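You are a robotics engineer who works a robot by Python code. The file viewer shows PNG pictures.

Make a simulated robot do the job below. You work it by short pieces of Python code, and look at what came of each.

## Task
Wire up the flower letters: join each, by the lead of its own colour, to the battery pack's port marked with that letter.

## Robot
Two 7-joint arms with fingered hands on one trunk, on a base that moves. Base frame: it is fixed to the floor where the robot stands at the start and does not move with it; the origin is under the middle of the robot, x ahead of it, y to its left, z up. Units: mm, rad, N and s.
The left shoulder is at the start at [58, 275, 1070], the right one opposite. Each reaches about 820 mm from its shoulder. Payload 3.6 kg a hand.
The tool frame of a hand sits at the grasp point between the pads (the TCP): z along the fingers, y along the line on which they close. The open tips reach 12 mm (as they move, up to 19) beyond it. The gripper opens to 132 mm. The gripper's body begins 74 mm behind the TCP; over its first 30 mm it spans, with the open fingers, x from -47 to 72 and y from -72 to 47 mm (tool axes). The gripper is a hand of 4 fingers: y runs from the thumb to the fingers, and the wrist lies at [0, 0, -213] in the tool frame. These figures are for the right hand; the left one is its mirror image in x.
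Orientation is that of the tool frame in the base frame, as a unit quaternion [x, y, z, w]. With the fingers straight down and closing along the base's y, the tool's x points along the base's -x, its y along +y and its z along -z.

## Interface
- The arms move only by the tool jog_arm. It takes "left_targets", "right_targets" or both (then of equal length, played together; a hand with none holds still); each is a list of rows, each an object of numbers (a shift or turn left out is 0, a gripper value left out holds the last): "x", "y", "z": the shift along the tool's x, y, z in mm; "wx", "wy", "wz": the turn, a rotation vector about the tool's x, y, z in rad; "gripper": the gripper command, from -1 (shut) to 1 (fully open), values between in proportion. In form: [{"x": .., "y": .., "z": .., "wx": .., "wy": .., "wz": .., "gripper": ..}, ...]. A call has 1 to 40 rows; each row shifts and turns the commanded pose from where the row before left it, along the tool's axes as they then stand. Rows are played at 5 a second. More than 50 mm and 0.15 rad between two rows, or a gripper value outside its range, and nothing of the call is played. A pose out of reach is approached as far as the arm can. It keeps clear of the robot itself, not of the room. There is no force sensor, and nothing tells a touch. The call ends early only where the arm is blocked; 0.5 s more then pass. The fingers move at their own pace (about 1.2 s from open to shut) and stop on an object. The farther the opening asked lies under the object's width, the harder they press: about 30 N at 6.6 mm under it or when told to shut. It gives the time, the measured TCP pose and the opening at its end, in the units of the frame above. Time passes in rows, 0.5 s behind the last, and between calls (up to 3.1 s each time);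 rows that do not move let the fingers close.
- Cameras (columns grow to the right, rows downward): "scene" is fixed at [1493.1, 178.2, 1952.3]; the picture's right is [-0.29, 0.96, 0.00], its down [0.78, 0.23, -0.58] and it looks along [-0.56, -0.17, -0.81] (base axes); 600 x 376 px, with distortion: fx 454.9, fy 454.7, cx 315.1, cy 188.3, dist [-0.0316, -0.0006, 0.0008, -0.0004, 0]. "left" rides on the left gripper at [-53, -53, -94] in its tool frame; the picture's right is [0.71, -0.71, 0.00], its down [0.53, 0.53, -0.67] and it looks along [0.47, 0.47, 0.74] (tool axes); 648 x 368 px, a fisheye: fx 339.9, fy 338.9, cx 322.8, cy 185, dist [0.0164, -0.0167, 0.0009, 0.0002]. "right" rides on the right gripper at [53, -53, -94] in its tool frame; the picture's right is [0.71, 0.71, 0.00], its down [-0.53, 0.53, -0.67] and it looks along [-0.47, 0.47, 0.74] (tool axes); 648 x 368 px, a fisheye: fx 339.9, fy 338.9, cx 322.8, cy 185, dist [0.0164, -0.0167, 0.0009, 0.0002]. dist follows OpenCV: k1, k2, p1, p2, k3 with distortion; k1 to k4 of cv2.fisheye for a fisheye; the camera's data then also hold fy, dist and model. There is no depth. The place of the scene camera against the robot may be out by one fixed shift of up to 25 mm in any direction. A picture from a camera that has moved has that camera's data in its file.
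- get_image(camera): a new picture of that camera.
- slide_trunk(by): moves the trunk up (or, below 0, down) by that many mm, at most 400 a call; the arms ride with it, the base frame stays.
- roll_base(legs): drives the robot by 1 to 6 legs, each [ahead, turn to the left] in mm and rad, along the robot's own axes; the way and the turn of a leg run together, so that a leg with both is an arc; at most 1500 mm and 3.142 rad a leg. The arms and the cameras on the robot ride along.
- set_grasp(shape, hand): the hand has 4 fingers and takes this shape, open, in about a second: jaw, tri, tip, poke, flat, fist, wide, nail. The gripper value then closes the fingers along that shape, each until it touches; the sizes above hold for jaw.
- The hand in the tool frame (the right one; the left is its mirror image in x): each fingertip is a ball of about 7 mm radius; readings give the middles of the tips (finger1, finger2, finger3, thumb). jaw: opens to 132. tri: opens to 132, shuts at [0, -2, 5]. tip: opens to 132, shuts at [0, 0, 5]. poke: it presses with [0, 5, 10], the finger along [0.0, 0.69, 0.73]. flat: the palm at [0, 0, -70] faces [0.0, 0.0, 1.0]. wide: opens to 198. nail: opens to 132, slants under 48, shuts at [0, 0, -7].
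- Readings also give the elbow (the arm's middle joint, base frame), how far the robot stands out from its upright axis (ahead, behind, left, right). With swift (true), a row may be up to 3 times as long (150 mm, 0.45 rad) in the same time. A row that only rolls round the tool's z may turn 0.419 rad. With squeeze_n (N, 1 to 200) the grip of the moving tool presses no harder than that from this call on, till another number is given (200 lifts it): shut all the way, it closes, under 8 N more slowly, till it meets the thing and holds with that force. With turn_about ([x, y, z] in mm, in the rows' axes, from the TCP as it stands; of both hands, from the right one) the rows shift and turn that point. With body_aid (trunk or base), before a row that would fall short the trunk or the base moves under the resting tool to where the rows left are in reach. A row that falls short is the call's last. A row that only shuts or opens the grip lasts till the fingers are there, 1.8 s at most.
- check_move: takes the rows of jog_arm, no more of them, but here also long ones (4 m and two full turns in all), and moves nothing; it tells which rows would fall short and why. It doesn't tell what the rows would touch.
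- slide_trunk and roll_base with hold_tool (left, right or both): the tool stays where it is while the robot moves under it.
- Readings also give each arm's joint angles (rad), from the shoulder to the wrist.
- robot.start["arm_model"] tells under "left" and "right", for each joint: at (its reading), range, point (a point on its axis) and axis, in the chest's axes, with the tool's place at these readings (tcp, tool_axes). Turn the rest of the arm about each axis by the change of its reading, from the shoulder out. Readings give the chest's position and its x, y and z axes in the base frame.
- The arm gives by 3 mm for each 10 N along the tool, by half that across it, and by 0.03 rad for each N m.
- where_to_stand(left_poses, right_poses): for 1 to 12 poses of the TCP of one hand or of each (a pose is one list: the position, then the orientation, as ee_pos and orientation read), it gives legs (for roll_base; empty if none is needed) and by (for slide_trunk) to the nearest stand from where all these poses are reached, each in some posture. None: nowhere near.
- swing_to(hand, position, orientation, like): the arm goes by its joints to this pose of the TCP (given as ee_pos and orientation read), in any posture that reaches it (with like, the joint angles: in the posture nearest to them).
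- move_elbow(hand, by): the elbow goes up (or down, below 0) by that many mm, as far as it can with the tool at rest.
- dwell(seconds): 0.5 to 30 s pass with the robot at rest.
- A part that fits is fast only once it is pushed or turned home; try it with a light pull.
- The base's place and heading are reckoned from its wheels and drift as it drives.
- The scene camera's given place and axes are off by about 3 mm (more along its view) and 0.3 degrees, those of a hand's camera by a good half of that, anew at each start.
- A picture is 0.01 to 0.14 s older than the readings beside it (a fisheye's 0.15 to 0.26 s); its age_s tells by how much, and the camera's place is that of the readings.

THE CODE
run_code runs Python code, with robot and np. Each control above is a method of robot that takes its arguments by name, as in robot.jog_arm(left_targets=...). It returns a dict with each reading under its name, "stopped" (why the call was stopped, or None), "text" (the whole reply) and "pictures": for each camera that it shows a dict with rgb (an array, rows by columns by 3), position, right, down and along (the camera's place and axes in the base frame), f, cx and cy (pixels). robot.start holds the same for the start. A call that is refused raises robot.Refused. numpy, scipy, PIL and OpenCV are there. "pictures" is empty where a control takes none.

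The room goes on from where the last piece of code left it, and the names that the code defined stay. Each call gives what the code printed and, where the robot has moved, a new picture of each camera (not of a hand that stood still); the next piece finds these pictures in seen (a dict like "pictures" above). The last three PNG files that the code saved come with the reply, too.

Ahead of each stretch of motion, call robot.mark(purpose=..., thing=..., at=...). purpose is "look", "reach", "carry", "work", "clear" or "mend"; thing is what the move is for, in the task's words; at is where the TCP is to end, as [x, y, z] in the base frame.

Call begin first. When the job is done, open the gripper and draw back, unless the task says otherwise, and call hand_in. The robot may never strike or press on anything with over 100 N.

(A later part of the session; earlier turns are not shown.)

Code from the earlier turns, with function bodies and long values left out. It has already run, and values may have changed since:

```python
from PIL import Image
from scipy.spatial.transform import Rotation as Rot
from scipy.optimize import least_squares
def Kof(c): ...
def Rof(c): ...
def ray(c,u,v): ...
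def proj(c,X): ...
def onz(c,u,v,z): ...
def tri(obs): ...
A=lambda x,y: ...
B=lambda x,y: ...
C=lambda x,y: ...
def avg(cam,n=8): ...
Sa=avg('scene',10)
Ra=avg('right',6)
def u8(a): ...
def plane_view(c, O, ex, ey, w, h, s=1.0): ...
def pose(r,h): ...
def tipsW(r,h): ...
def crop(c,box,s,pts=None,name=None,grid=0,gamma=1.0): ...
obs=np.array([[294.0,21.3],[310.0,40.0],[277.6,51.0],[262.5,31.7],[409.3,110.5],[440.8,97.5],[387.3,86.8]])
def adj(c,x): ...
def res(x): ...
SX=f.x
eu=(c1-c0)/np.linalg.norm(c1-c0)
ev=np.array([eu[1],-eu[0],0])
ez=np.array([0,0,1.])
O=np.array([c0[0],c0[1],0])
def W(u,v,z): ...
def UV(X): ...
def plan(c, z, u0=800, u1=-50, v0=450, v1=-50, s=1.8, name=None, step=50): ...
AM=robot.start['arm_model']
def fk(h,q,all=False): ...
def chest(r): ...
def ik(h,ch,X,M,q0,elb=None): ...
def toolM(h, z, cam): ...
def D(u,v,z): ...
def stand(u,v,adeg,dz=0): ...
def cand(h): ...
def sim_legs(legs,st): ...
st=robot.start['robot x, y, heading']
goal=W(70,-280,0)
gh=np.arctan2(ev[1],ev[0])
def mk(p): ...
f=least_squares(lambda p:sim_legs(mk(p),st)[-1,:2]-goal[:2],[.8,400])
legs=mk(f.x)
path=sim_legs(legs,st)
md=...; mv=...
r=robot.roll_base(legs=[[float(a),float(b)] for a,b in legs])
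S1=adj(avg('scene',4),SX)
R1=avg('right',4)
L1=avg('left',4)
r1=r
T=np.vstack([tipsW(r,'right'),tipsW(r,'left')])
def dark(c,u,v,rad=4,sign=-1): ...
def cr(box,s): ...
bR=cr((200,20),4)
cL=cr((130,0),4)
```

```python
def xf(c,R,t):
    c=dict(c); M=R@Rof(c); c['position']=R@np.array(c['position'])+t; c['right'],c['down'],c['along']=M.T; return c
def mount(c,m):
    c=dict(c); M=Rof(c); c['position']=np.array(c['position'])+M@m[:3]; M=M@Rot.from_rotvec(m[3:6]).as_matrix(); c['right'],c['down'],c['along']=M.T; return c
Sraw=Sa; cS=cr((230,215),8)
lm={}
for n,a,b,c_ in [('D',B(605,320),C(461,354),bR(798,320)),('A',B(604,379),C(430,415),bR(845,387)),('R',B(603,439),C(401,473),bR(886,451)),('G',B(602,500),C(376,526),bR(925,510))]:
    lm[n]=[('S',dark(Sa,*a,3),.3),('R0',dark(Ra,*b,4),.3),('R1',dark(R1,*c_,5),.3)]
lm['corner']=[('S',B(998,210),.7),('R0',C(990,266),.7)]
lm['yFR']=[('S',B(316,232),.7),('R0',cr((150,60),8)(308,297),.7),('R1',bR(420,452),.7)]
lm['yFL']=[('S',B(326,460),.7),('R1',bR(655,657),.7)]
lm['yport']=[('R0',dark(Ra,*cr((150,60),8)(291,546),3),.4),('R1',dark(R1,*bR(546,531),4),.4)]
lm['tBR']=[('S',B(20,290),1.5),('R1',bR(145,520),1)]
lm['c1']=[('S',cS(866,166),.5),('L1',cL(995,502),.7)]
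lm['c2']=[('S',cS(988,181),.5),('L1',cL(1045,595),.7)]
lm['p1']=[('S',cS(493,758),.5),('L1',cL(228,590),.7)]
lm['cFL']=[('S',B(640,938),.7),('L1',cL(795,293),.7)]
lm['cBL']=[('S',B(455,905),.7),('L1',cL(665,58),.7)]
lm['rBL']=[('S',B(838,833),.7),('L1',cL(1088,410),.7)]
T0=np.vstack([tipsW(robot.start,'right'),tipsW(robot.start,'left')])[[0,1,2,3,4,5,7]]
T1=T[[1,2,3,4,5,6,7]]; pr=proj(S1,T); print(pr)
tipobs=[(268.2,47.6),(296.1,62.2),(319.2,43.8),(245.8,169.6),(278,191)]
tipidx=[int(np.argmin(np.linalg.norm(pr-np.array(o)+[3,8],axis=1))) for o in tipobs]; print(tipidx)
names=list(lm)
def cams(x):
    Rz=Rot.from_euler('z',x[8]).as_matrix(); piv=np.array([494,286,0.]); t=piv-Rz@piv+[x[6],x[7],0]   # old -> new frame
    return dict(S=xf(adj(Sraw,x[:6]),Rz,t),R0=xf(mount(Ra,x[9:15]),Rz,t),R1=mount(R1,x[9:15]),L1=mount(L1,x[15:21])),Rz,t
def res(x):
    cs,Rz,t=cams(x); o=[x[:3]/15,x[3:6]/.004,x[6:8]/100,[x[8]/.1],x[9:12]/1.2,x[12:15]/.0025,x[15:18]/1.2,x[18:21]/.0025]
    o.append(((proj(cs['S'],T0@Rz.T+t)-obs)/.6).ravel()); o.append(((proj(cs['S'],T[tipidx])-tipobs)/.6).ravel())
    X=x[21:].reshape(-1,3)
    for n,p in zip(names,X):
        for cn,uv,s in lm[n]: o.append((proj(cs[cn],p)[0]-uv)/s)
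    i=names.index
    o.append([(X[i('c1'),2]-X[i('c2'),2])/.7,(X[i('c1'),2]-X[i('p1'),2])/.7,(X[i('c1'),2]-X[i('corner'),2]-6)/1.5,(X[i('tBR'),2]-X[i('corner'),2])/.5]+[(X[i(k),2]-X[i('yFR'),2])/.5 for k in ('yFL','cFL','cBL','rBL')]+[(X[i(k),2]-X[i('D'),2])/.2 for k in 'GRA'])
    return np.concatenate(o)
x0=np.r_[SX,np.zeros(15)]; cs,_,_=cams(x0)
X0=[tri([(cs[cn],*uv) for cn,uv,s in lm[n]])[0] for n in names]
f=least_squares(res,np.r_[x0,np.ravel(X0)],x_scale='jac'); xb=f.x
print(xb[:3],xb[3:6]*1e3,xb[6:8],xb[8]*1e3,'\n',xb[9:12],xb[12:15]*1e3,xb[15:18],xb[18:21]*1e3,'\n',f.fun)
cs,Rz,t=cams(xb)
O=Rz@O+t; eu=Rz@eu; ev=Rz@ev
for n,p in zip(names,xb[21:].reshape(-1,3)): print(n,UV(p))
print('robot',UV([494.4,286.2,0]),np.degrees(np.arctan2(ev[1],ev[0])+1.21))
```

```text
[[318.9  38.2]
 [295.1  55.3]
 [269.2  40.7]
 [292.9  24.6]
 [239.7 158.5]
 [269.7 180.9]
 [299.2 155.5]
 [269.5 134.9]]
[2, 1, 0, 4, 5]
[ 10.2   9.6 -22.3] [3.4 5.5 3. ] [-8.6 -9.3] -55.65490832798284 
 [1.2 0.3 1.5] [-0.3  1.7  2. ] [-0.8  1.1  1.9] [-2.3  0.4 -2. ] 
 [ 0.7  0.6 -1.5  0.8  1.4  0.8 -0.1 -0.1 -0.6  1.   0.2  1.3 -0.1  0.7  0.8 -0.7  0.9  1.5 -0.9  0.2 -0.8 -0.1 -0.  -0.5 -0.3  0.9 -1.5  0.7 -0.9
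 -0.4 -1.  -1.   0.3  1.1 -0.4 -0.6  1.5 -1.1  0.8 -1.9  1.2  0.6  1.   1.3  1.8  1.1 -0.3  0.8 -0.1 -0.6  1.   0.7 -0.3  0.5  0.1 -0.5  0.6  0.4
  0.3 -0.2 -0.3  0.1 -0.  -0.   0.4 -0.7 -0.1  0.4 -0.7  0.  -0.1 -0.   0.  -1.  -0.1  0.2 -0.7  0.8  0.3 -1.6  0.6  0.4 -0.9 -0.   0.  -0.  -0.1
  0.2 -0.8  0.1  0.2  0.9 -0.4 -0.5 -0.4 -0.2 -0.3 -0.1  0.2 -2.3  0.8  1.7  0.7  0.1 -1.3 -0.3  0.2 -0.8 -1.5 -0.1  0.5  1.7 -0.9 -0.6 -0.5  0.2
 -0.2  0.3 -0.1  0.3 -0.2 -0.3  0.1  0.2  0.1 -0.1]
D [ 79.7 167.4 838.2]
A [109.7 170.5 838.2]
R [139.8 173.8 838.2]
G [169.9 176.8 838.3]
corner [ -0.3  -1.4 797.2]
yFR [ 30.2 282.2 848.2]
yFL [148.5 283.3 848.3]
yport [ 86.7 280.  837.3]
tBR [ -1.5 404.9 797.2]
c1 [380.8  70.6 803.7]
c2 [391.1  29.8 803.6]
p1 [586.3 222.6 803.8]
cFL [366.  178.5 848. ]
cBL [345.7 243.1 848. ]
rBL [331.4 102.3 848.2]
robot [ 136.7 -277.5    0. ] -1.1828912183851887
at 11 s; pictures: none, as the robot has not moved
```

```python
MNT={'right':xb[9:15].copy(),'left':xb[15:21].copy()}
SCAM={k:v for k,v in cs['S'].items() if k!='rgb'}
def shot(cam,n=3):
    c=avg(cam,n)
    if cam=='scene': d=dict(SCAM); d['rgb']=c['rgb']; return d
    c['raw']={k:v for k,v in c.items() if k!='rgb'}; d=mount(c,MNT[cam]); d['state']=cur; d['cam']=cam; return d
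cur=r1
Sn=cs['S']
for n,a,b in [('y1',(97,306),(170,295)),('y2',(110,418),(185,407)),('r1',(125,531),(203,521)),('r2',(135,655),(214,646)),('p1',(453,745),(533,771)),('p2',(403,871),(484,897)),('c1',(869,130),(863,203)),('c2',(991,143),(985,218))]:
    pa=UV(onz(Sn,*cS(*a),803.5)); pb=UV(onz(Sn,*cS(*b),803.5)); d=pa-pb
    print(n,pa,pb,round(np.linalg.norm(d),1),round(np.degrees(np.arctan2(d[0],d[1])),1))
from scipy.spatial.transform import Slerp
from scipy.interpolate import CubicSpline, PchipInterpolator
def mkpath(keys,vmax=40,wmax=0.14,ease=True,nmin=2):
    # keys: list of (X,M,grip); returns evenly timed poses along a smooth curve through them
    Xs=np.array([k[0] for k in keys],float); Rs=Rot.from_matrix([k[1] for k in keys]); G=np.array([k[2] for k in keys],float)
    d=[max(np.linalg.norm(Xs[i+1]-Xs[i])/vmax,(Rs[i].inv()*Rs[i+1]).magnitude()/wmax,1e-3) for i in range(len(keys)-1)]
    s=np.r_[0,np.cumsum(d)]; sp=PchipInterpolator(s,Xs) if len(keys)>2 else (lambda t:Xs[0]+np.outer(t/s[-1],Xs[1]-Xs[0])); sl=Slerp(s,Rs)
    t=np.linspace(0,s[-1],2000); Xd=sp(t); Rd=sl(t)
    c=np.r_[0,np.cumsum(np.maximum(np.maximum(np.linalg.norm(np.diff(Xd,axis=0),axis=1)/vmax,(Rd[:-1].inv()*Rd[1:]).magnitude()/wmax),1e-9))]
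    n=nmin
    while True:
        w=np.ones(n)
        if ease and n>=3:
            w[0]=.45; w[-1]=.35
            if n>=6: w[1]=.8; w[-2]=.7
        if c[-1]/w.sum()<=1.0: break
        n+=1
    tt=np.interp(np.cumsum(w)/w.sum()*c[-1],c,t); tt=np.minimum(tt,s[-1])
    return [(x,m,float(g)) for x,m,g in zip(sp(tt),sl(tt).as_matrix(),np.interp(tt,s,G))]
def torows(X,M,poses,grip=True):
    rows=[]
    for x,m,g in poses:
        d=M.T@(x-X); w=Rot.from_matrix(M.T@m).as_rotvec()
        row=dict(x=float(d[0]),y=float(d[1]),z=float(d[2]),wx=float(w[0]),wy=float(w[1]),wz=float(w[2]))
        if grip: row['gripper']=float(np.clip(g,-1,1))
        rows.append(row); X,M=x,m
    return rows
def now(h): p,R=pose(cur,h); return p,R.as_matrix()
GR={'left':1.,'right':1.}
def gv(op): return op/66.-1
def rotz(M,a): return Rot.from_euler('z',a).as_matrix()@M
X0_,M0_=now('left')
Mg=toolM('left',-ez,D(0,-1,0))
tot=np.arctan2((Mg@M0_.T)[1,0],(Mg@M0_.T)[0,0])%(2*np.pi); print(tot)
keys=[(X0_,M0_,1.),(W(410,265,1050),rotz(M0_,tot/3),.3),(W(470,292,990),rotz(M0_,2*tot/3),gv(60)),(W(493,303,900),Mg,gv(45))]
ps=mkpath(keys); rows=torows(X0_,M0_,ps); print(len(rows))
o=robot.check_move(left_targets=rows); print(o['text'],list(o.keys()))
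```

```text
y1 [409.7 344.2 803.5] [407.9 319.  803.5] 25.3 4.0
y2 [452.9 340.3 803.5] [451.3 314.8 803.5] 25.5 3.6
r1 [494.9 335.8 803.5] [493.9 309.9 803.5] 26.0 2.2
r2 [538.9 333.2 803.5] [538.4 307.5 803.5] 25.7 1.2
p1 [579.8 232.1 803.5] [591.  207.2 803.5] 27.3 -24.3
p2 [619.4 250.5 803.5] [630.3 225.7 803.5] 27.0 -23.7
c1 [366.6  68.8 803.5] [395.9  74.9 803.5] 29.9 -101.7
c2 [376.3  26.2 803.5] [406.3  32.9 803.5] 30.7 -102.7
3.9045254328991397
30
every row is in reach
left fingertips at the last pose, as now bent (base frame): [[958.0, -112.0, 896.0], [992.0, -209.0, 896.0], [1090.0, -175.0, 896.0], [1055.0, -77.0, 896.0]] ['stopped', 'text', 'every row is in reach', 'left fingertips at the last pose, as now bent (base frame)', 'pictures']
at 11 s; pictures: scene
```

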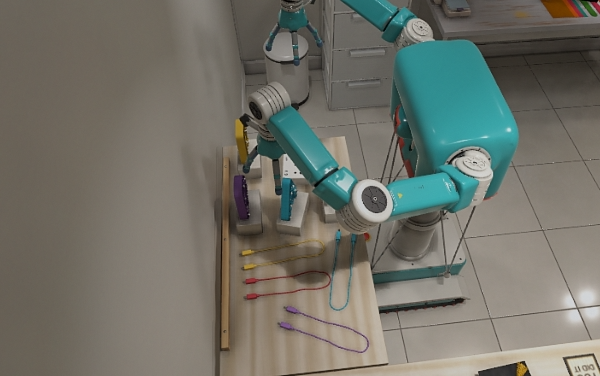

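```python
np.set_printoptions(precision=2)
def Mlet(yaw,roll,tilt=0,h='left'):
    # yaw: pin direction, degrees from +v toward +u; roll: the hand leans toward the pin's left (+u); tilt: hand leans toward the cable
    y,r_,t=np.radians([yaw,roll,tilt]); a=D(np.sin(y),np.cos(y),0); l=np.cross(ez,a)
    z=-(np.cos(r_)*ez+np.sin(r_)*l); z=z*np.cos(t)+a*np.sin(t)
    return toolM(h,z,-a)
def Mpack(yaw,tilt=0,h='left'):
    y,t=np.radians([yaw,tilt]); return toolM(h,D(np.sin(y),np.cos(y),0)*np.cos(t)-ez*np.sin(t),ez)
def sweep(h,ch,X,M,q0):
    out=[]
    cp_,cR_=ch; rg=np.array(AM[h]['range']).copy(); rg[6]=[-7,7]
    Xc=cR_.T@(X-cp_); Mc=cR_.T@M
    for j3 in (-1.0,-1.4,-1.8,-2.2,-2.5):
        def r(q):
            x,m=fk(h,q); return np.r_[x-Xc,200*Rot.from_matrix(Mc.T@m).as_rotvec(),20*(q[2]-j3)]
        q=np.array(q0,float);q[2]=j3
        f=least_squares(r,q,bounds=(rg[:,0],rg[:,1]),max_nfev=50); pts=cp_+fk(h,f.x,True)[2]@cR_.T
        if np.linalg.norm(f.fun[:6])<2: out.append((f.x,UV(pts[3]).round()))
    return out
ch=chest(cur); q0=[1.8,.6,-2,1.3,-.9,1.1,2.6]
tg=dict(r1=(W(494,312,815),Mlet(2,0)),y1=(W(408,320,815),Mlet(4,0)),Lr0=(W(272,5,830),Mlet(0,0)),Lr40=(W(272,5,830),Mlet(0,40)),Lc=(W(317,133,830),Mlet(-17,40)),Lp=(W(286,258,830),Mlet(0,-38)),
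  Ly0=(W(88,253,830),Mlet(0,0)),Ly15=(W(88,253,830),Mlet(0,15)),G=(W(170,177,865),Mpack(10,5)),Dp=(W(80,167,865),Mpack(10,5)))
for n,(X,M) in tg.items():
    print(n)
    for q,e in sweep('left',ch,X,M,q0): print('   ',q,e)
```

```text
r1
    [ 1.29  0.85 -1.    1.05 -1.75  1.61  2.79] [ 579.   35. 1022.]
    [ 1.46  0.92 -1.4   1.05 -1.46  1.43  2.8 ] [ 580.   38. 1066.]
    [ 1.65  0.91 -1.8   1.05 -1.17  1.26  2.75] [ 566.   43. 1106.]
    [ 1.82  0.84 -2.2   1.05 -0.84  1.1   2.64] [ 539.   49. 1141.]
    [ 1.93  0.74 -2.5   1.04 -0.53  1.01  2.51] [ 510.   55. 1160.]
y1
    [ 1.34  0.69 -1.    1.03 -1.8   1.63  2.96] [ 531.   58. 1017.]
    [ 1.51  0.76 -1.4   1.03 -1.48  1.44  2.98] [ 533.   61. 1063.]
    [ 1.69  0.75 -1.8   1.03 -1.16  1.26  2.93] [ 519.   64. 1106.]
    [ 1.86  0.67 -2.2   1.02 -0.8   1.1   2.81] [ 489.   66. 1142.]
    [ 1.96  0.57 -2.5   1.02 -0.47  1.    2.67] [ 457.   67. 1161.]
Lr0
    [ 1.17  0.7  -1.    2.38 -1.72  1.84  4.15] [550.  39. 970.]
    [ 1.56  0.85 -1.4   2.39 -1.61  1.42  4.19] [ 554.   51. 1087.]
    [ 1.95  0.84 -1.8   2.38 -1.52  1.05  4.19] [ 521.   42. 1186.]
    [ 2.34  0.66 -2.2   2.37 -1.36  0.61  4.11] [ 445.    8. 1275.]
    [ 2.64  0.35 -2.5   2.36 -0.59  0.2   3.44] [ 337.  -48. 1320.]
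Lr40
    [ 0.9   1.26 -1.    2.49 -1.66  0.87  3.68] [ 686.  -76. 1006.]
    [ 1.24  1.34 -1.4   2.5  -1.66  0.64  3.71] [ 681.  -60. 1069.]
    [ 1.58  1.33 -1.8   2.5  -1.67  0.44  3.75] [ 663.  -45. 1122.]
    [ 1.92  1.23 -2.2   2.49 -1.74  0.2   3.85] [ 629.  -28. 1178.]
    [ 2.11  1.11 -2.44  2.48 -2.86  0.03  5.01] [ 593.  -16. 1216.]
Lc
    [ 1.06  1.11 -1.    1.83 -1.13  1.18  2.82] [ 653.  -31. 1006.]
    [ 1.34  1.19 -1.4   1.84 -0.91  0.98  2.68] [ 650.  -20. 1068.]
    [ 1.63  1.18 -1.8   1.84 -0.66  0.83  2.49] [ 632.   -9. 1122.]
    [ 1.91  1.09 -2.2   1.83 -0.29  0.72  2.18] [ 597.    3. 1174.]
    [ 2.09  0.94 -2.5   1.82  0.12  0.7   1.84] [ 552.   14. 1212.]
Lp
    [ 1.56  0.25 -1.34  0.98 -1.99  2.01  3.3 ] [ 381.   80. 1032.]
    [ 1.59  0.26 -1.4   0.98 -1.93  1.98  3.31] [ 380.   81. 1039.]
    [ 1.78  0.25 -1.8   0.98 -1.52  1.76  3.35] [ 363.   79. 1090.]
    [ 1.97  0.16 -2.2   0.97 -1.13  1.54  3.29] [ 327.   65. 1128.]
    [ 2.07  0.05 -2.5   0.96 -0.8   1.4   3.19] [ 293.   49. 1144.]
Ly0
    [ 1.59 -0.01 -1.    0.69 -1.89  1.65  3.3 ] [ 304.   61. 1030.]
    [ 1.73  0.05 -1.4   0.7  -1.46  1.48  3.31] [ 306.   64. 1065.]
    [ 1.88  0.05 -1.8   0.7  -1.02  1.32  3.26] [ 295.   58. 1098.]
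    [ 2.02 -0.02 -2.2   0.69 -0.56  1.21  3.14] [ 273.   45. 1122.]
    [ 2.1  -0.1  -2.5   0.69 -0.19  1.16  3.01] [ 252.   31. 1131.]
Ly15
    [ 1.48  0.18 -1.    0.99 -1.76  1.47  3.36] [ 370.   75. 1010.]
    [ 1.66  0.26 -1.4   0.99 -1.36  1.24  3.36] [ 374.   81. 1064.]
    [ 1.86  0.26 -1.8   0.99 -0.92  1.03  3.25] [ 357.   75. 1116.]
    [ 2.05  0.17 -2.2   0.99 -0.39  0.89  3.03] [ 321.   57. 1154.]
    [ 2.16  0.05 -2.5   0.98  0.07  0.86  2.8 ] [ 286.   39. 1168.]
G
    [ 1.9   0.07 -2.04  1.92 -2.56  2.01  1.82] [ 303.   61. 1101.]
    [ 1.9   0.06 -2.05  1.92 -2.56  2.01  1.83] [ 301.   60. 1101.]
    [ 2.13 -0.09 -2.2   1.91 -2.3   1.82  2.07] [ 246.   24. 1144.]
    [ 2.52 -0.4  -2.38  1.89 -1.98  1.39  2.34] [ 158.  -75. 1169.]
Dp
    [ 1.84 -0.13 -1.9   1.62 -2.6   2.01  1.61] [ 255.   40. 1065.]
    [ 1.84 -0.13 -1.9   1.62 -2.59  2.01  1.62] [ 254.   39. 1066.]
    [ 2.37 -0.39 -2.2   1.6  -1.99  1.56  2.01] [ 164.  -55. 1146.]
    [ 2.39 -0.4  -2.21  1.6  -1.97  1.54  2.02] [ 162.  -59. 1147.]
at 11 s; pictures: none, as the robot has not moved
```

```python
def rod(a,t):
    K=np.array([[0,-a[2],a[1]],[a[2],0,-a[0]],[-a[1],a[0],0]])
    return np.eye(3)+np.sin(t)[:,None,None]*K+(1-np.cos(t))[:,None,None]*(K@K)
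def fkb(h,Q):
    m=AM[h]; n=len(Q); R=np.tile(np.eye(3),(n,1,1)); t=np.zeros((n,3)); P_=[];A_=[]
    for i in range(7):
        p=np.array(m['point'][i]); a=np.array(m['axis'][i]); a=a/np.linalg.norm(a)
        P_.append(R@p+t); A_.append(R@a)
        Ri=rod(a,Q[:,i]-m['at'][i]); t=t+np.einsum('nij,nj->ni',R,p-Ri@p); R=R@Ri
    return R@np.array(m['tcp'])+t,R@np.array(m['tool_axes']).T,np.stack(P_,1),np.stack(A_,1)
def ikb(h,Xc,Mc,Q,it=30,free=(0,1,3,4,5,6)):
    Q=Q.copy(); free=list(free)
    for k in range(it):
        x,m,P_,A_=fkb(h,Q)
        e=np.c_[Xc-x,200*Rot.from_matrix(Mc@m.transpose(0,2,1)).as_rotvec()]
        J=np.concatenate([np.cross(A_,x[:,None]-P_),200*A_],2).transpose(0,2,1)[:,:,free]
        dq=np.einsum('nij,ni->nj',J,np.linalg.solve(J@J.transpose(0,2,1)+100*np.eye(6),e[...,None])[...,0])
        dq*=np.minimum(1,.4/np.abs(dq).max(1))[:,None]; Q[:,free]+=dq; Q[:,3]=np.maximum(Q[:,3],.05)
    return Q,np.linalg.norm(e,axis=1),P_
cp=np.array(robot.start['chest position'],float); cp[:2]-=[1.4,.1]
def margins(h,stands,targets,q0,j3s=(-1.4,-1.7,-2.0,-2.2,-2.4)):
    out=np.zeros((len(stands),len(targets))); chs=[stand(*s) for s in stands]; CP=np.array([c[0] for c in chs]); CR=np.array([c[1] for c in chs]); rg=np.array(AM[h]['range'])
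    for j,(n,alts) in enumerate(targets.items()):
        best=np.full(len(stands),-9.)
        for X,M in alts:
            Xc=np.einsum('nji,nj->ni',CR,X-CP); Mc=CR.transpose(0,2,1)@M
            wr=Xc-213*Mc[:,:,2]; dch=np.linalg.norm(np.maximum(np.abs(wr-[0,0,-40])-[135,215,180],0),axis=1)
            for j3 in j3s:
                Q=np.tile(np.array(q0,float),(len(stands),1)); Q[:,2]=j3
                Q,e,P_=ikb(h,Xc,Mc,Q,22)
                mg=np.minimum(Q-rg[:,0],rg[:,1]-Q); mg[:,3]=np.minimum(mg[:,3],Q[:,3]-.35); mg[:,2]+=.2
                ez_=(CP+np.einsum('nij,nj->ni',CR,P_[:,3]))[:,2]
                s=np.minimum(mg.min(1),np.minimum((ez_-1080)/100,(dch-70)/100)); s[e>2]=-9
                best=np.maximum(best,s)
        out[:,j]=best
    return out
def TG(h):
    return dict(r2=[(W(538,310,815),Mlet(1,0,0,h))],y1=[(W(408,320,815),Mlet(4,0,0,h))],p2=[(W(630,228,815),Mlet(-24,0,0,h))],c2=[(W(403,32,815),Mlet(-102,0,0,h))],
      Lr=[(W(272,5,830),Mlet(0,a,0,h)) for a in (-35,0,35)],Lc=[(W(317,133,830),Mlet(-17,42,0,h))],Lp=[(W(286,258,830),Mlet(0,-38,0,h))],
      Ly=[(W(88,253,830),Mlet(0,a,0,h)) for a in (-25,0,20)],G=[(W(170,177,865),Mpack(10,5,h))],Dp=[(W(80,167,865),Mpack(10,5,h))])
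import time,itertools
t0=time.time()
sts=[s for s in itertools.product((-100,-50,0,50,100,137),(-260,-320,-380,-440),(90,110,130,150),(0,100))]
mL=margins('left',sts,TG('left'),[1.8,.6,-2,1.3,-.9,1.1,2.6]); print(time.time()-t0,list(TG('left')))
for i in np.argsort(-np.clip(mL,-.5,.2).sum(1))[:14]: print(sts[i],mL[i])
```

```text
2.186314821243286 ['r2', 'y1', 'p2', 'c2', 'Lr', 'Lc', 'Lp', 'Ly', 'G', 'Dp']
(100, -320, 90, 0) [ 0.02  0.29  0.52  0.23 -0.06  0.57 -0.11  0.28  0.32  0.24]
(137, -320, 90, 0) [ 0.24  0.31  0.57  0.23 -0.25  0.59 -0.08  0.23  0.21  0.14]
(50, -380, 110, 0) [ 0.02  0.42  0.37  0.2   0.08  0.57 -0.28  0.2   0.    0.17]
(137, -260, 90, 100) [ 0.43  0.21  0.8   0.13  0.09  0.71 -0.38  0.21  0.09  0.04]
(0, -260, 90, 100) [ 0.23  0.43  0.48  0.23  0.18  0.81 -0.35  0.35 -0.13  0.04]
(137, -440, 130, 100) [ 0.3   0.44  0.61  0.22  0.01  0.76 -0.39  0.2  -0.01  0.1 ]
(50, -320, 90, 0) [-9.    0.19  0.37  0.26  0.15  0.57 -0.14  0.34  0.24  0.2 ]
(100, -380, 110, 0) [ 0.37  0.37  0.55  0.14 -0.25  0.58 -0.28  0.16  0.09  0.28]
(50, -260, 90, 0) [ 0.51  0.36  0.57  0.05 -0.17  0.61 -0.35  0.28  0.2   0.1 ]
(137, -320, 90, 100) [-0.09  0.05  0.66  0.33  0.28  0.77 -9.    0.23  0.22  0.12]
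(100, -440, 130, 100) [-0.06  0.51  0.39  0.27  0.21  0.73 -0.37  0.23 -0.05  0.04]
(0, -260, 90, 0) [ 0.37  0.39  0.47  0.12  0.04  0.58 -0.35  0.3  -0.04 -0.01]
(137, -380, 110, 100) [ 0.39  0.37  0.76  0.22 -0.7   0.85 -0.29  0.22  0.11  0.24]
(100, -380, 110, 100) [ 0.23  0.4   0.62  0.24 -0.42  0.89 -0.31  0.26  0.05  0.18]
at 11 s; pictures: none, as the robot has not moved
```

```python
np.set_printoptions(precision=1)
LOG=[]
def status(h='left'):
    X,M=now(h); print('t',cur['time'],'stopped',cur['stopped'],[ (k,cur[k]) for k in cur if 'short' in k or 'block' in k])
    print(h,'UV',UV(X),'gap',cur[h+'_finger_gap'],'q',cur[h+'_joint angles'],'elbow',UV(cur[h+'_elbow']).round(),'chest z',cur['chest position'][2]); print('tips',cur[h+'_fingertips'])
def go(h,keys,vmax=40,wmax=.14,check=True,grip=True,tail=0,**kw):
    global cur
    X,M=now(h); ps=mkpath([(X,M,GR[h])]+keys,vmax,wmax); rows=torows(X,M,ps,grip)+[{}]*0
    if tail: rows+= [dict(x=0.)]*tail
    if check and len(rows)<=40:
        o=robot.check_move(**{h+'_targets':rows})
        if 'every row is in reach' not in o['text']: print('NOT MOVED:',o['text']); return False
    for i in range(0,len(rows),40):
        cur=robot.jog_arm(**{h+'_targets':rows[i:i+40]},**kw); LOG.append({k:v for k,v in cur.items() if k!='pictures'})
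        if cur['stopped']: break
    if grip: GR[h]=keys[-1][2]
    X,M=now(h); status(h); print('rows',len(rows),'err UV',UV(X)-UV(keys[-1][0]),'rot mrad',1e3*Rot.from_matrix(M@keys[-1][1].T).as_rotvec()); return True
robot.mark(purpose='reach',thing='the red lead\'s first plug',at=list(W(494,311,815)))
cur=robot.slide_trunk(by=90); print(cur['text'])
X0_,M0_=now('left'); Mg=Mlet(2,0)
tot=np.arctan2((Mg@M0_.T)[1,0],(Mg@M0_.T)[0,0])%(2*np.pi)
go('left',[(W(400,260,1110),rotz(M0_,tot/3),.3),(W(465,290,1015),rotz(M0_,2*tot/3),gv(60)),(W(493,305,900),Mg,gv(45))])
La=shot('left'); crop(La,(0,0,648,368),2.4,None,'a.png',50)
```

```text
time: 12.8
left_ee_pos: [844.5, -126.9, 1161.9]
left_orientation: [0.568, 0.823, -0.001, 0.001]
left_finger_gap: 132.2
left_shape: jaw
left_fingertips: [[-73.3, -0.7, 4.9], [-0.5, 73.4, 4.9], [73.4, 0.2, 5.2], [0.9, -73.2, 4.9]]
left_joint angles: [1.768, 0.784, -1.019, 1.264, -1.398, 1.981, -0.642]
left_elbow: [960.9, 111.0, 1257.1]
right_ee_pos: [441.5, -193.4, 1207.5]
right_orientation: [0.569, 0.823, 0.0, -0.002]
right_finger_gap: 132.1
right_shape: jaw
right_fingertips: [[72.4, -0.1, 4.9], [-0.3, 72.2, 5.3], [-72.3, 0.3, 5.1], [-0.2, -73.0, 5.7]]
right_joint angles: [1.855, 1.042, -1.042, 1.571, -1.147, 2.007, 2.648]
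right_elbow: [191.7, -132.7, 1293.0]
trunk travel left (down, up): [-415.0, 261.0]
robot x, y, heading: [494.2, 292.0, -1.209]
stands out: [592.0, 250.0, 445.0, 505.0]
chest position: [500.3, 280.7, 1137.5]
chest axes: [[0.3546, -0.9344, -0.0337], [0.935, 0.3548, 0.0], [0.012, -0.0315, 0.9994]]
t 19.8 stopped None []
left UV [491.5 304.  901.4] gap 47.0 q [1.543, 0.906, -1.674, 1.058, -1.262, 1.302, 2.777] elbow [ 574.   30. 1184.] chest z 1139.0
tips [[-29.8, -0.2, 5.1], [0.4, 30.1, 5.1], [30.1, 0.2, 4.7], [-0.2, -30.5, 5.3]]
rows 30 err UV [-1.5 -1.   1.4] rot mrad [3.2 5.5 1.4]
at 20 s; pictures: scene, right, left, a.png
```

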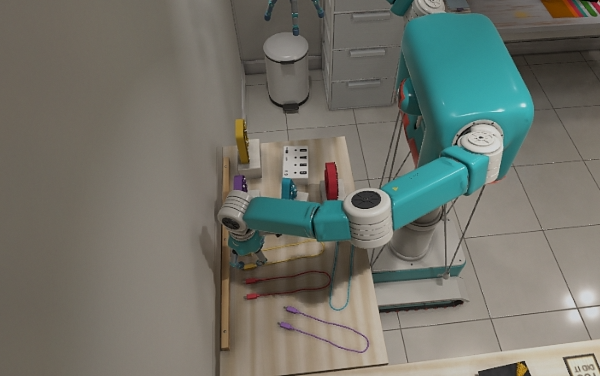

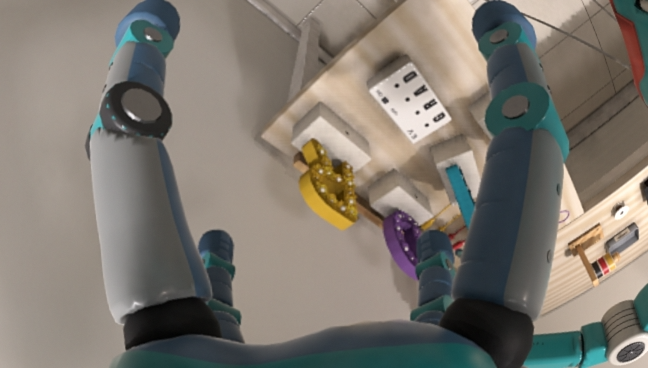

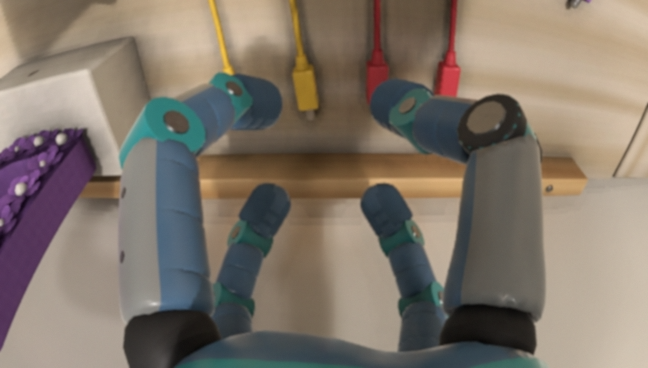

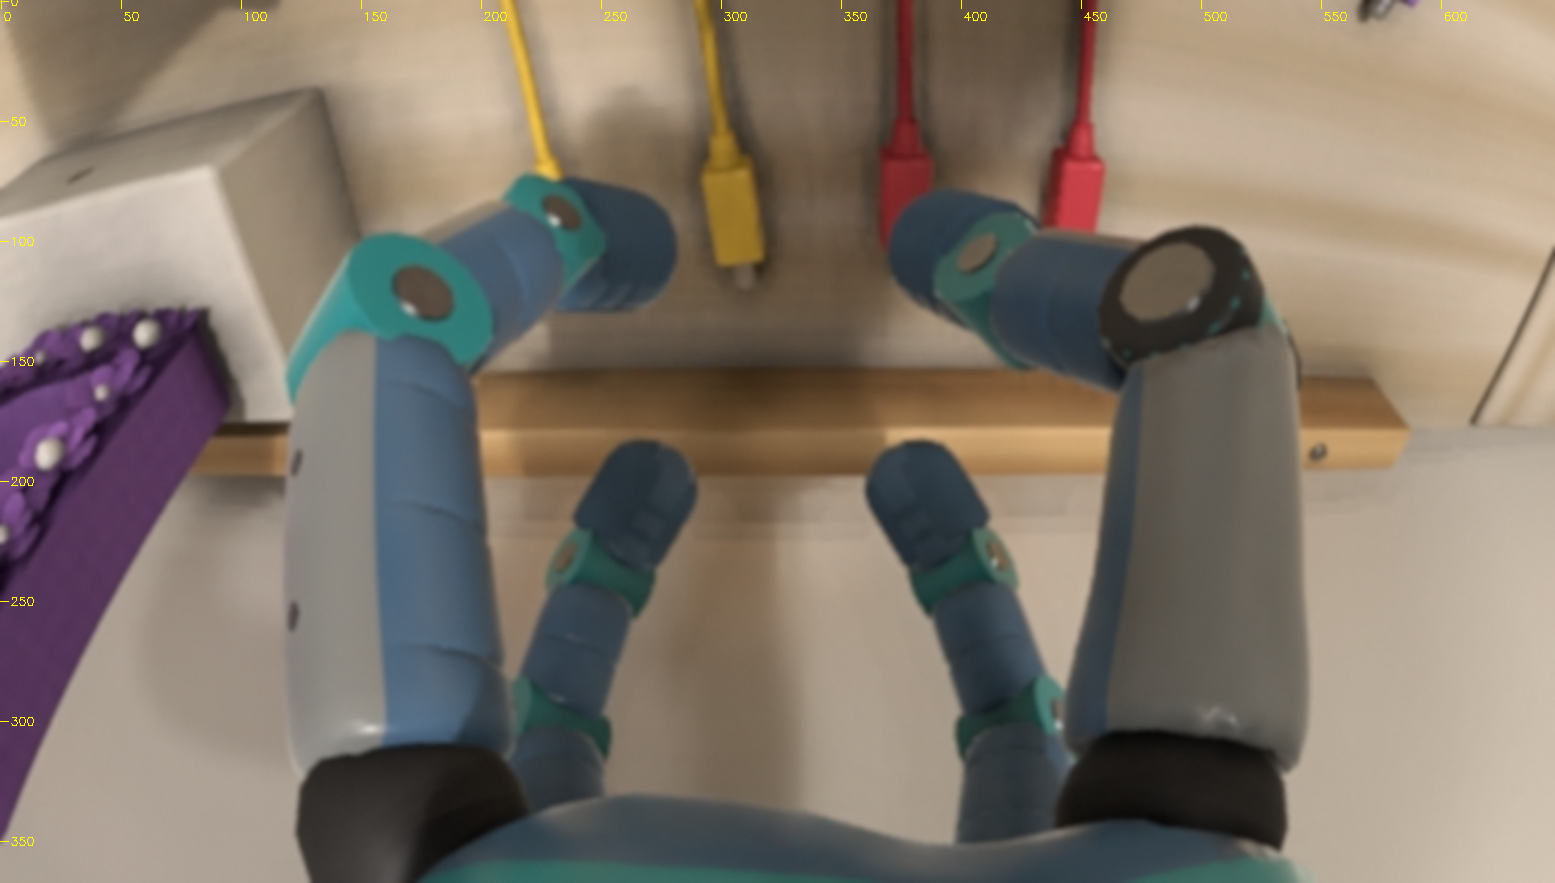

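```python
S2=shot('scene'); R2=shot('right')
S1n=dict(SCAM); S1n['rgb']=S1['rgb']
a=crop(S1n,(360,200,490,330),5,None,None,10); b=crop(S2,(360,200,490,330),5,None,None,10)
Image.fromarray(np.hstack([a,b])).save('a.png')
T=np.vstack([tipsW(cur,'right'),tipsW(cur,'left')])
crop(S2,(200,0,340,300),4,proj(S2,T),'b.png',20,.7)
PORT={n:p for n,p in zip(names,xb[21:].reshape(-1,3))}
crop(R2,(240,20,500,300),4,proj(R2,np.array(list(PORT.values()))),'c.png',20)
print(cur['robot x, y, heading'],cur['chest position'],cur['chest axes'],cur['right_ee_pos'])
```

```text
[494.3, 292.0, -1.21] [498.9, 280.7, 1139.0] [[0.3529, -0.9351, -0.0329], [0.9356, 0.3531, -0.0001], [0.0117, -0.0308, 0.9995]] [439.7, -192.7, 1207.7]
at 20 s; pictures: a.png, b.png, c.png
```

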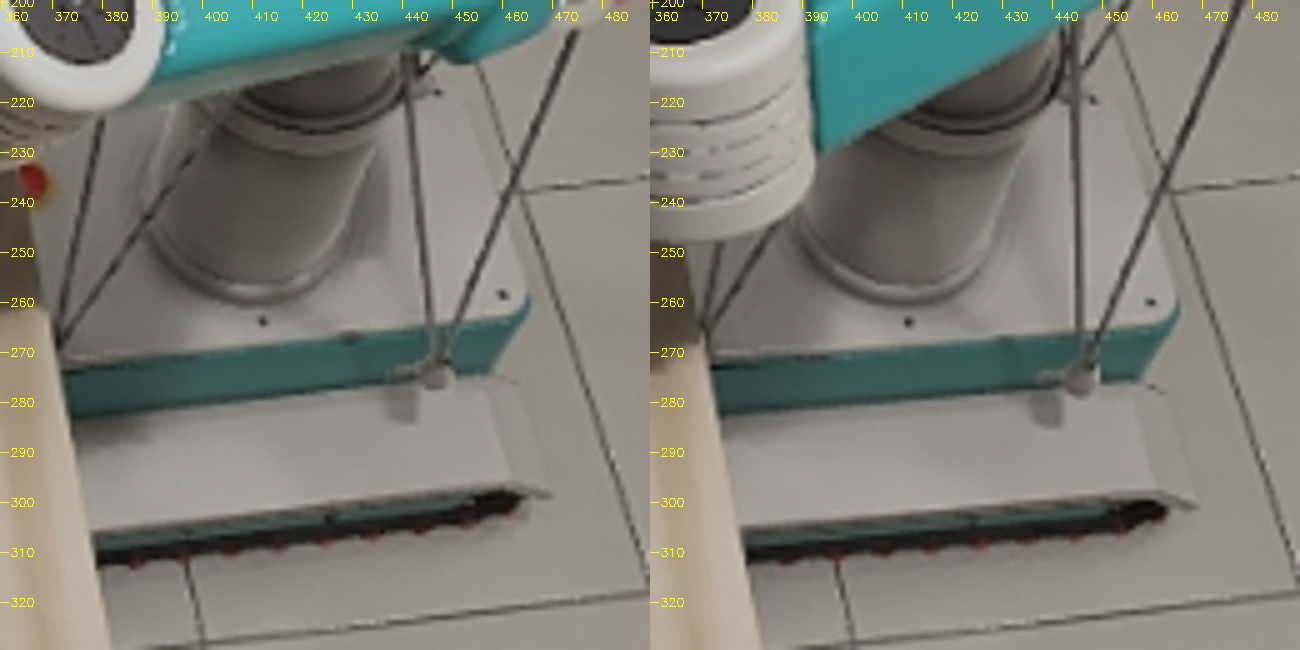

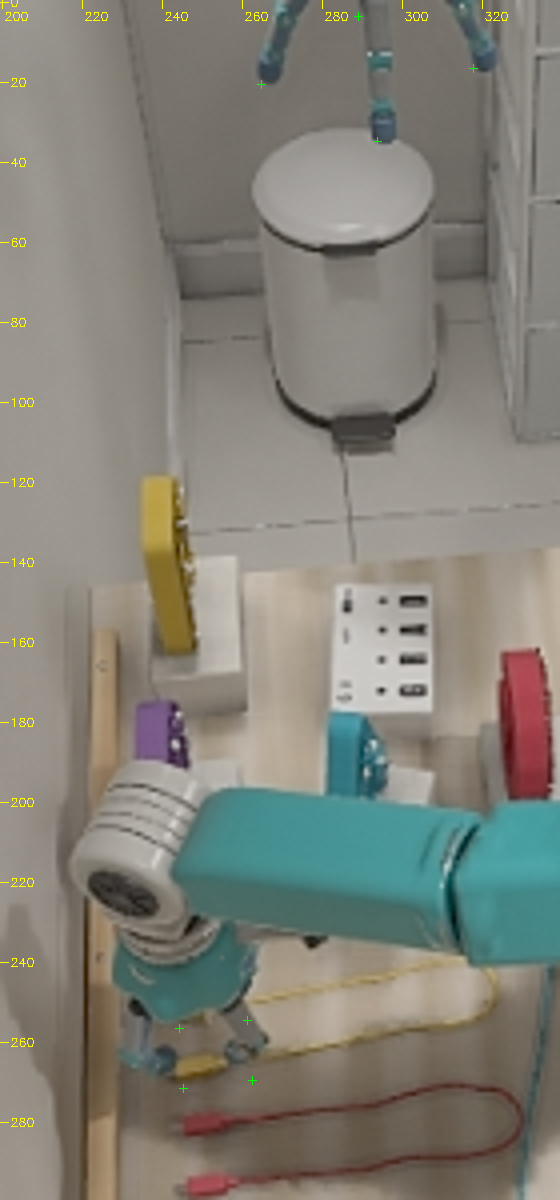

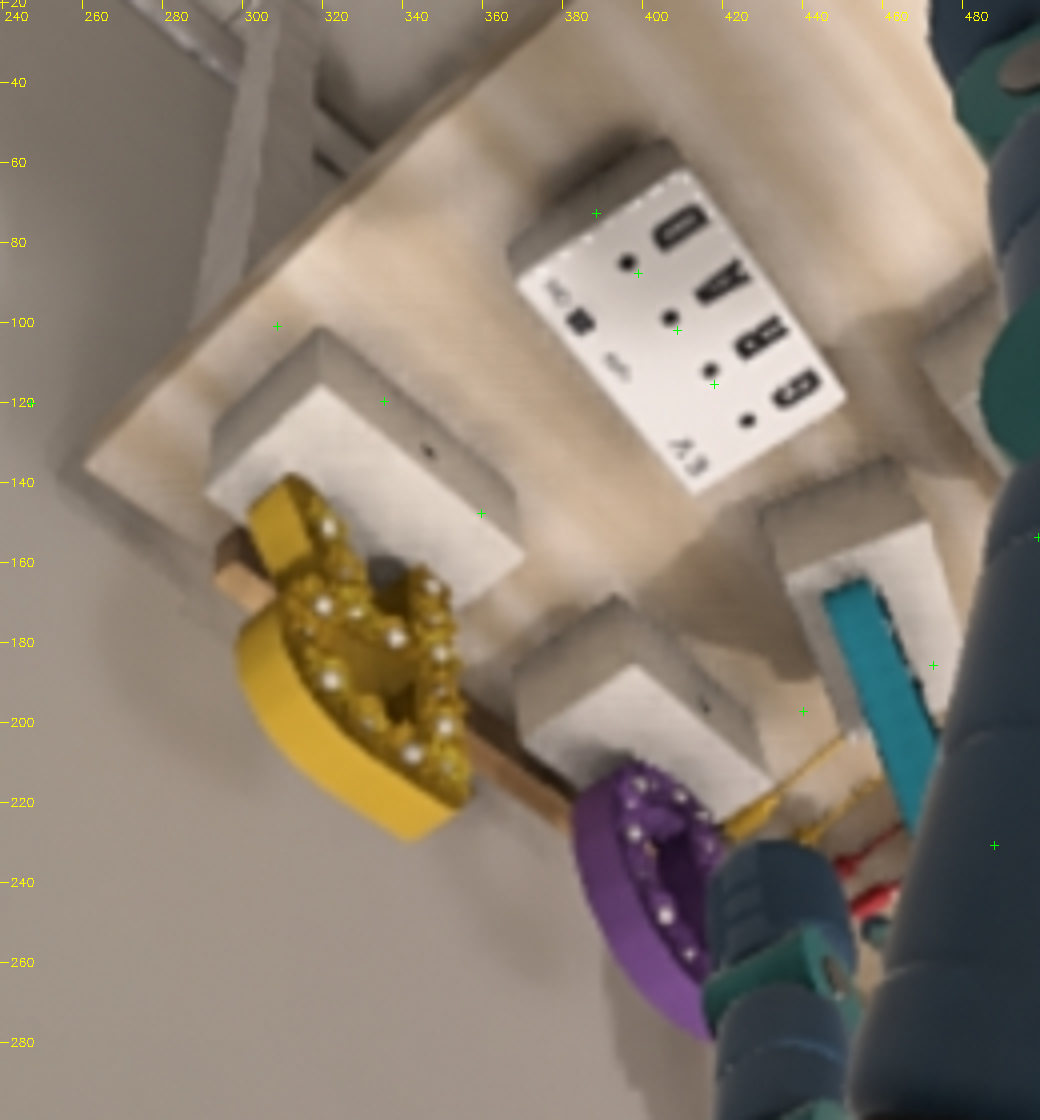

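```python
crop(La,(0,0,260,200),5.5,None,'a.png',10)
crop(La,(260,0,480,140),6.5,None,'b.png',10)
crop(La,(440,100,648,240),6,None,'c.png',10)
```

```text
at 20 s; pictures: a.png, b.png, c.png
```

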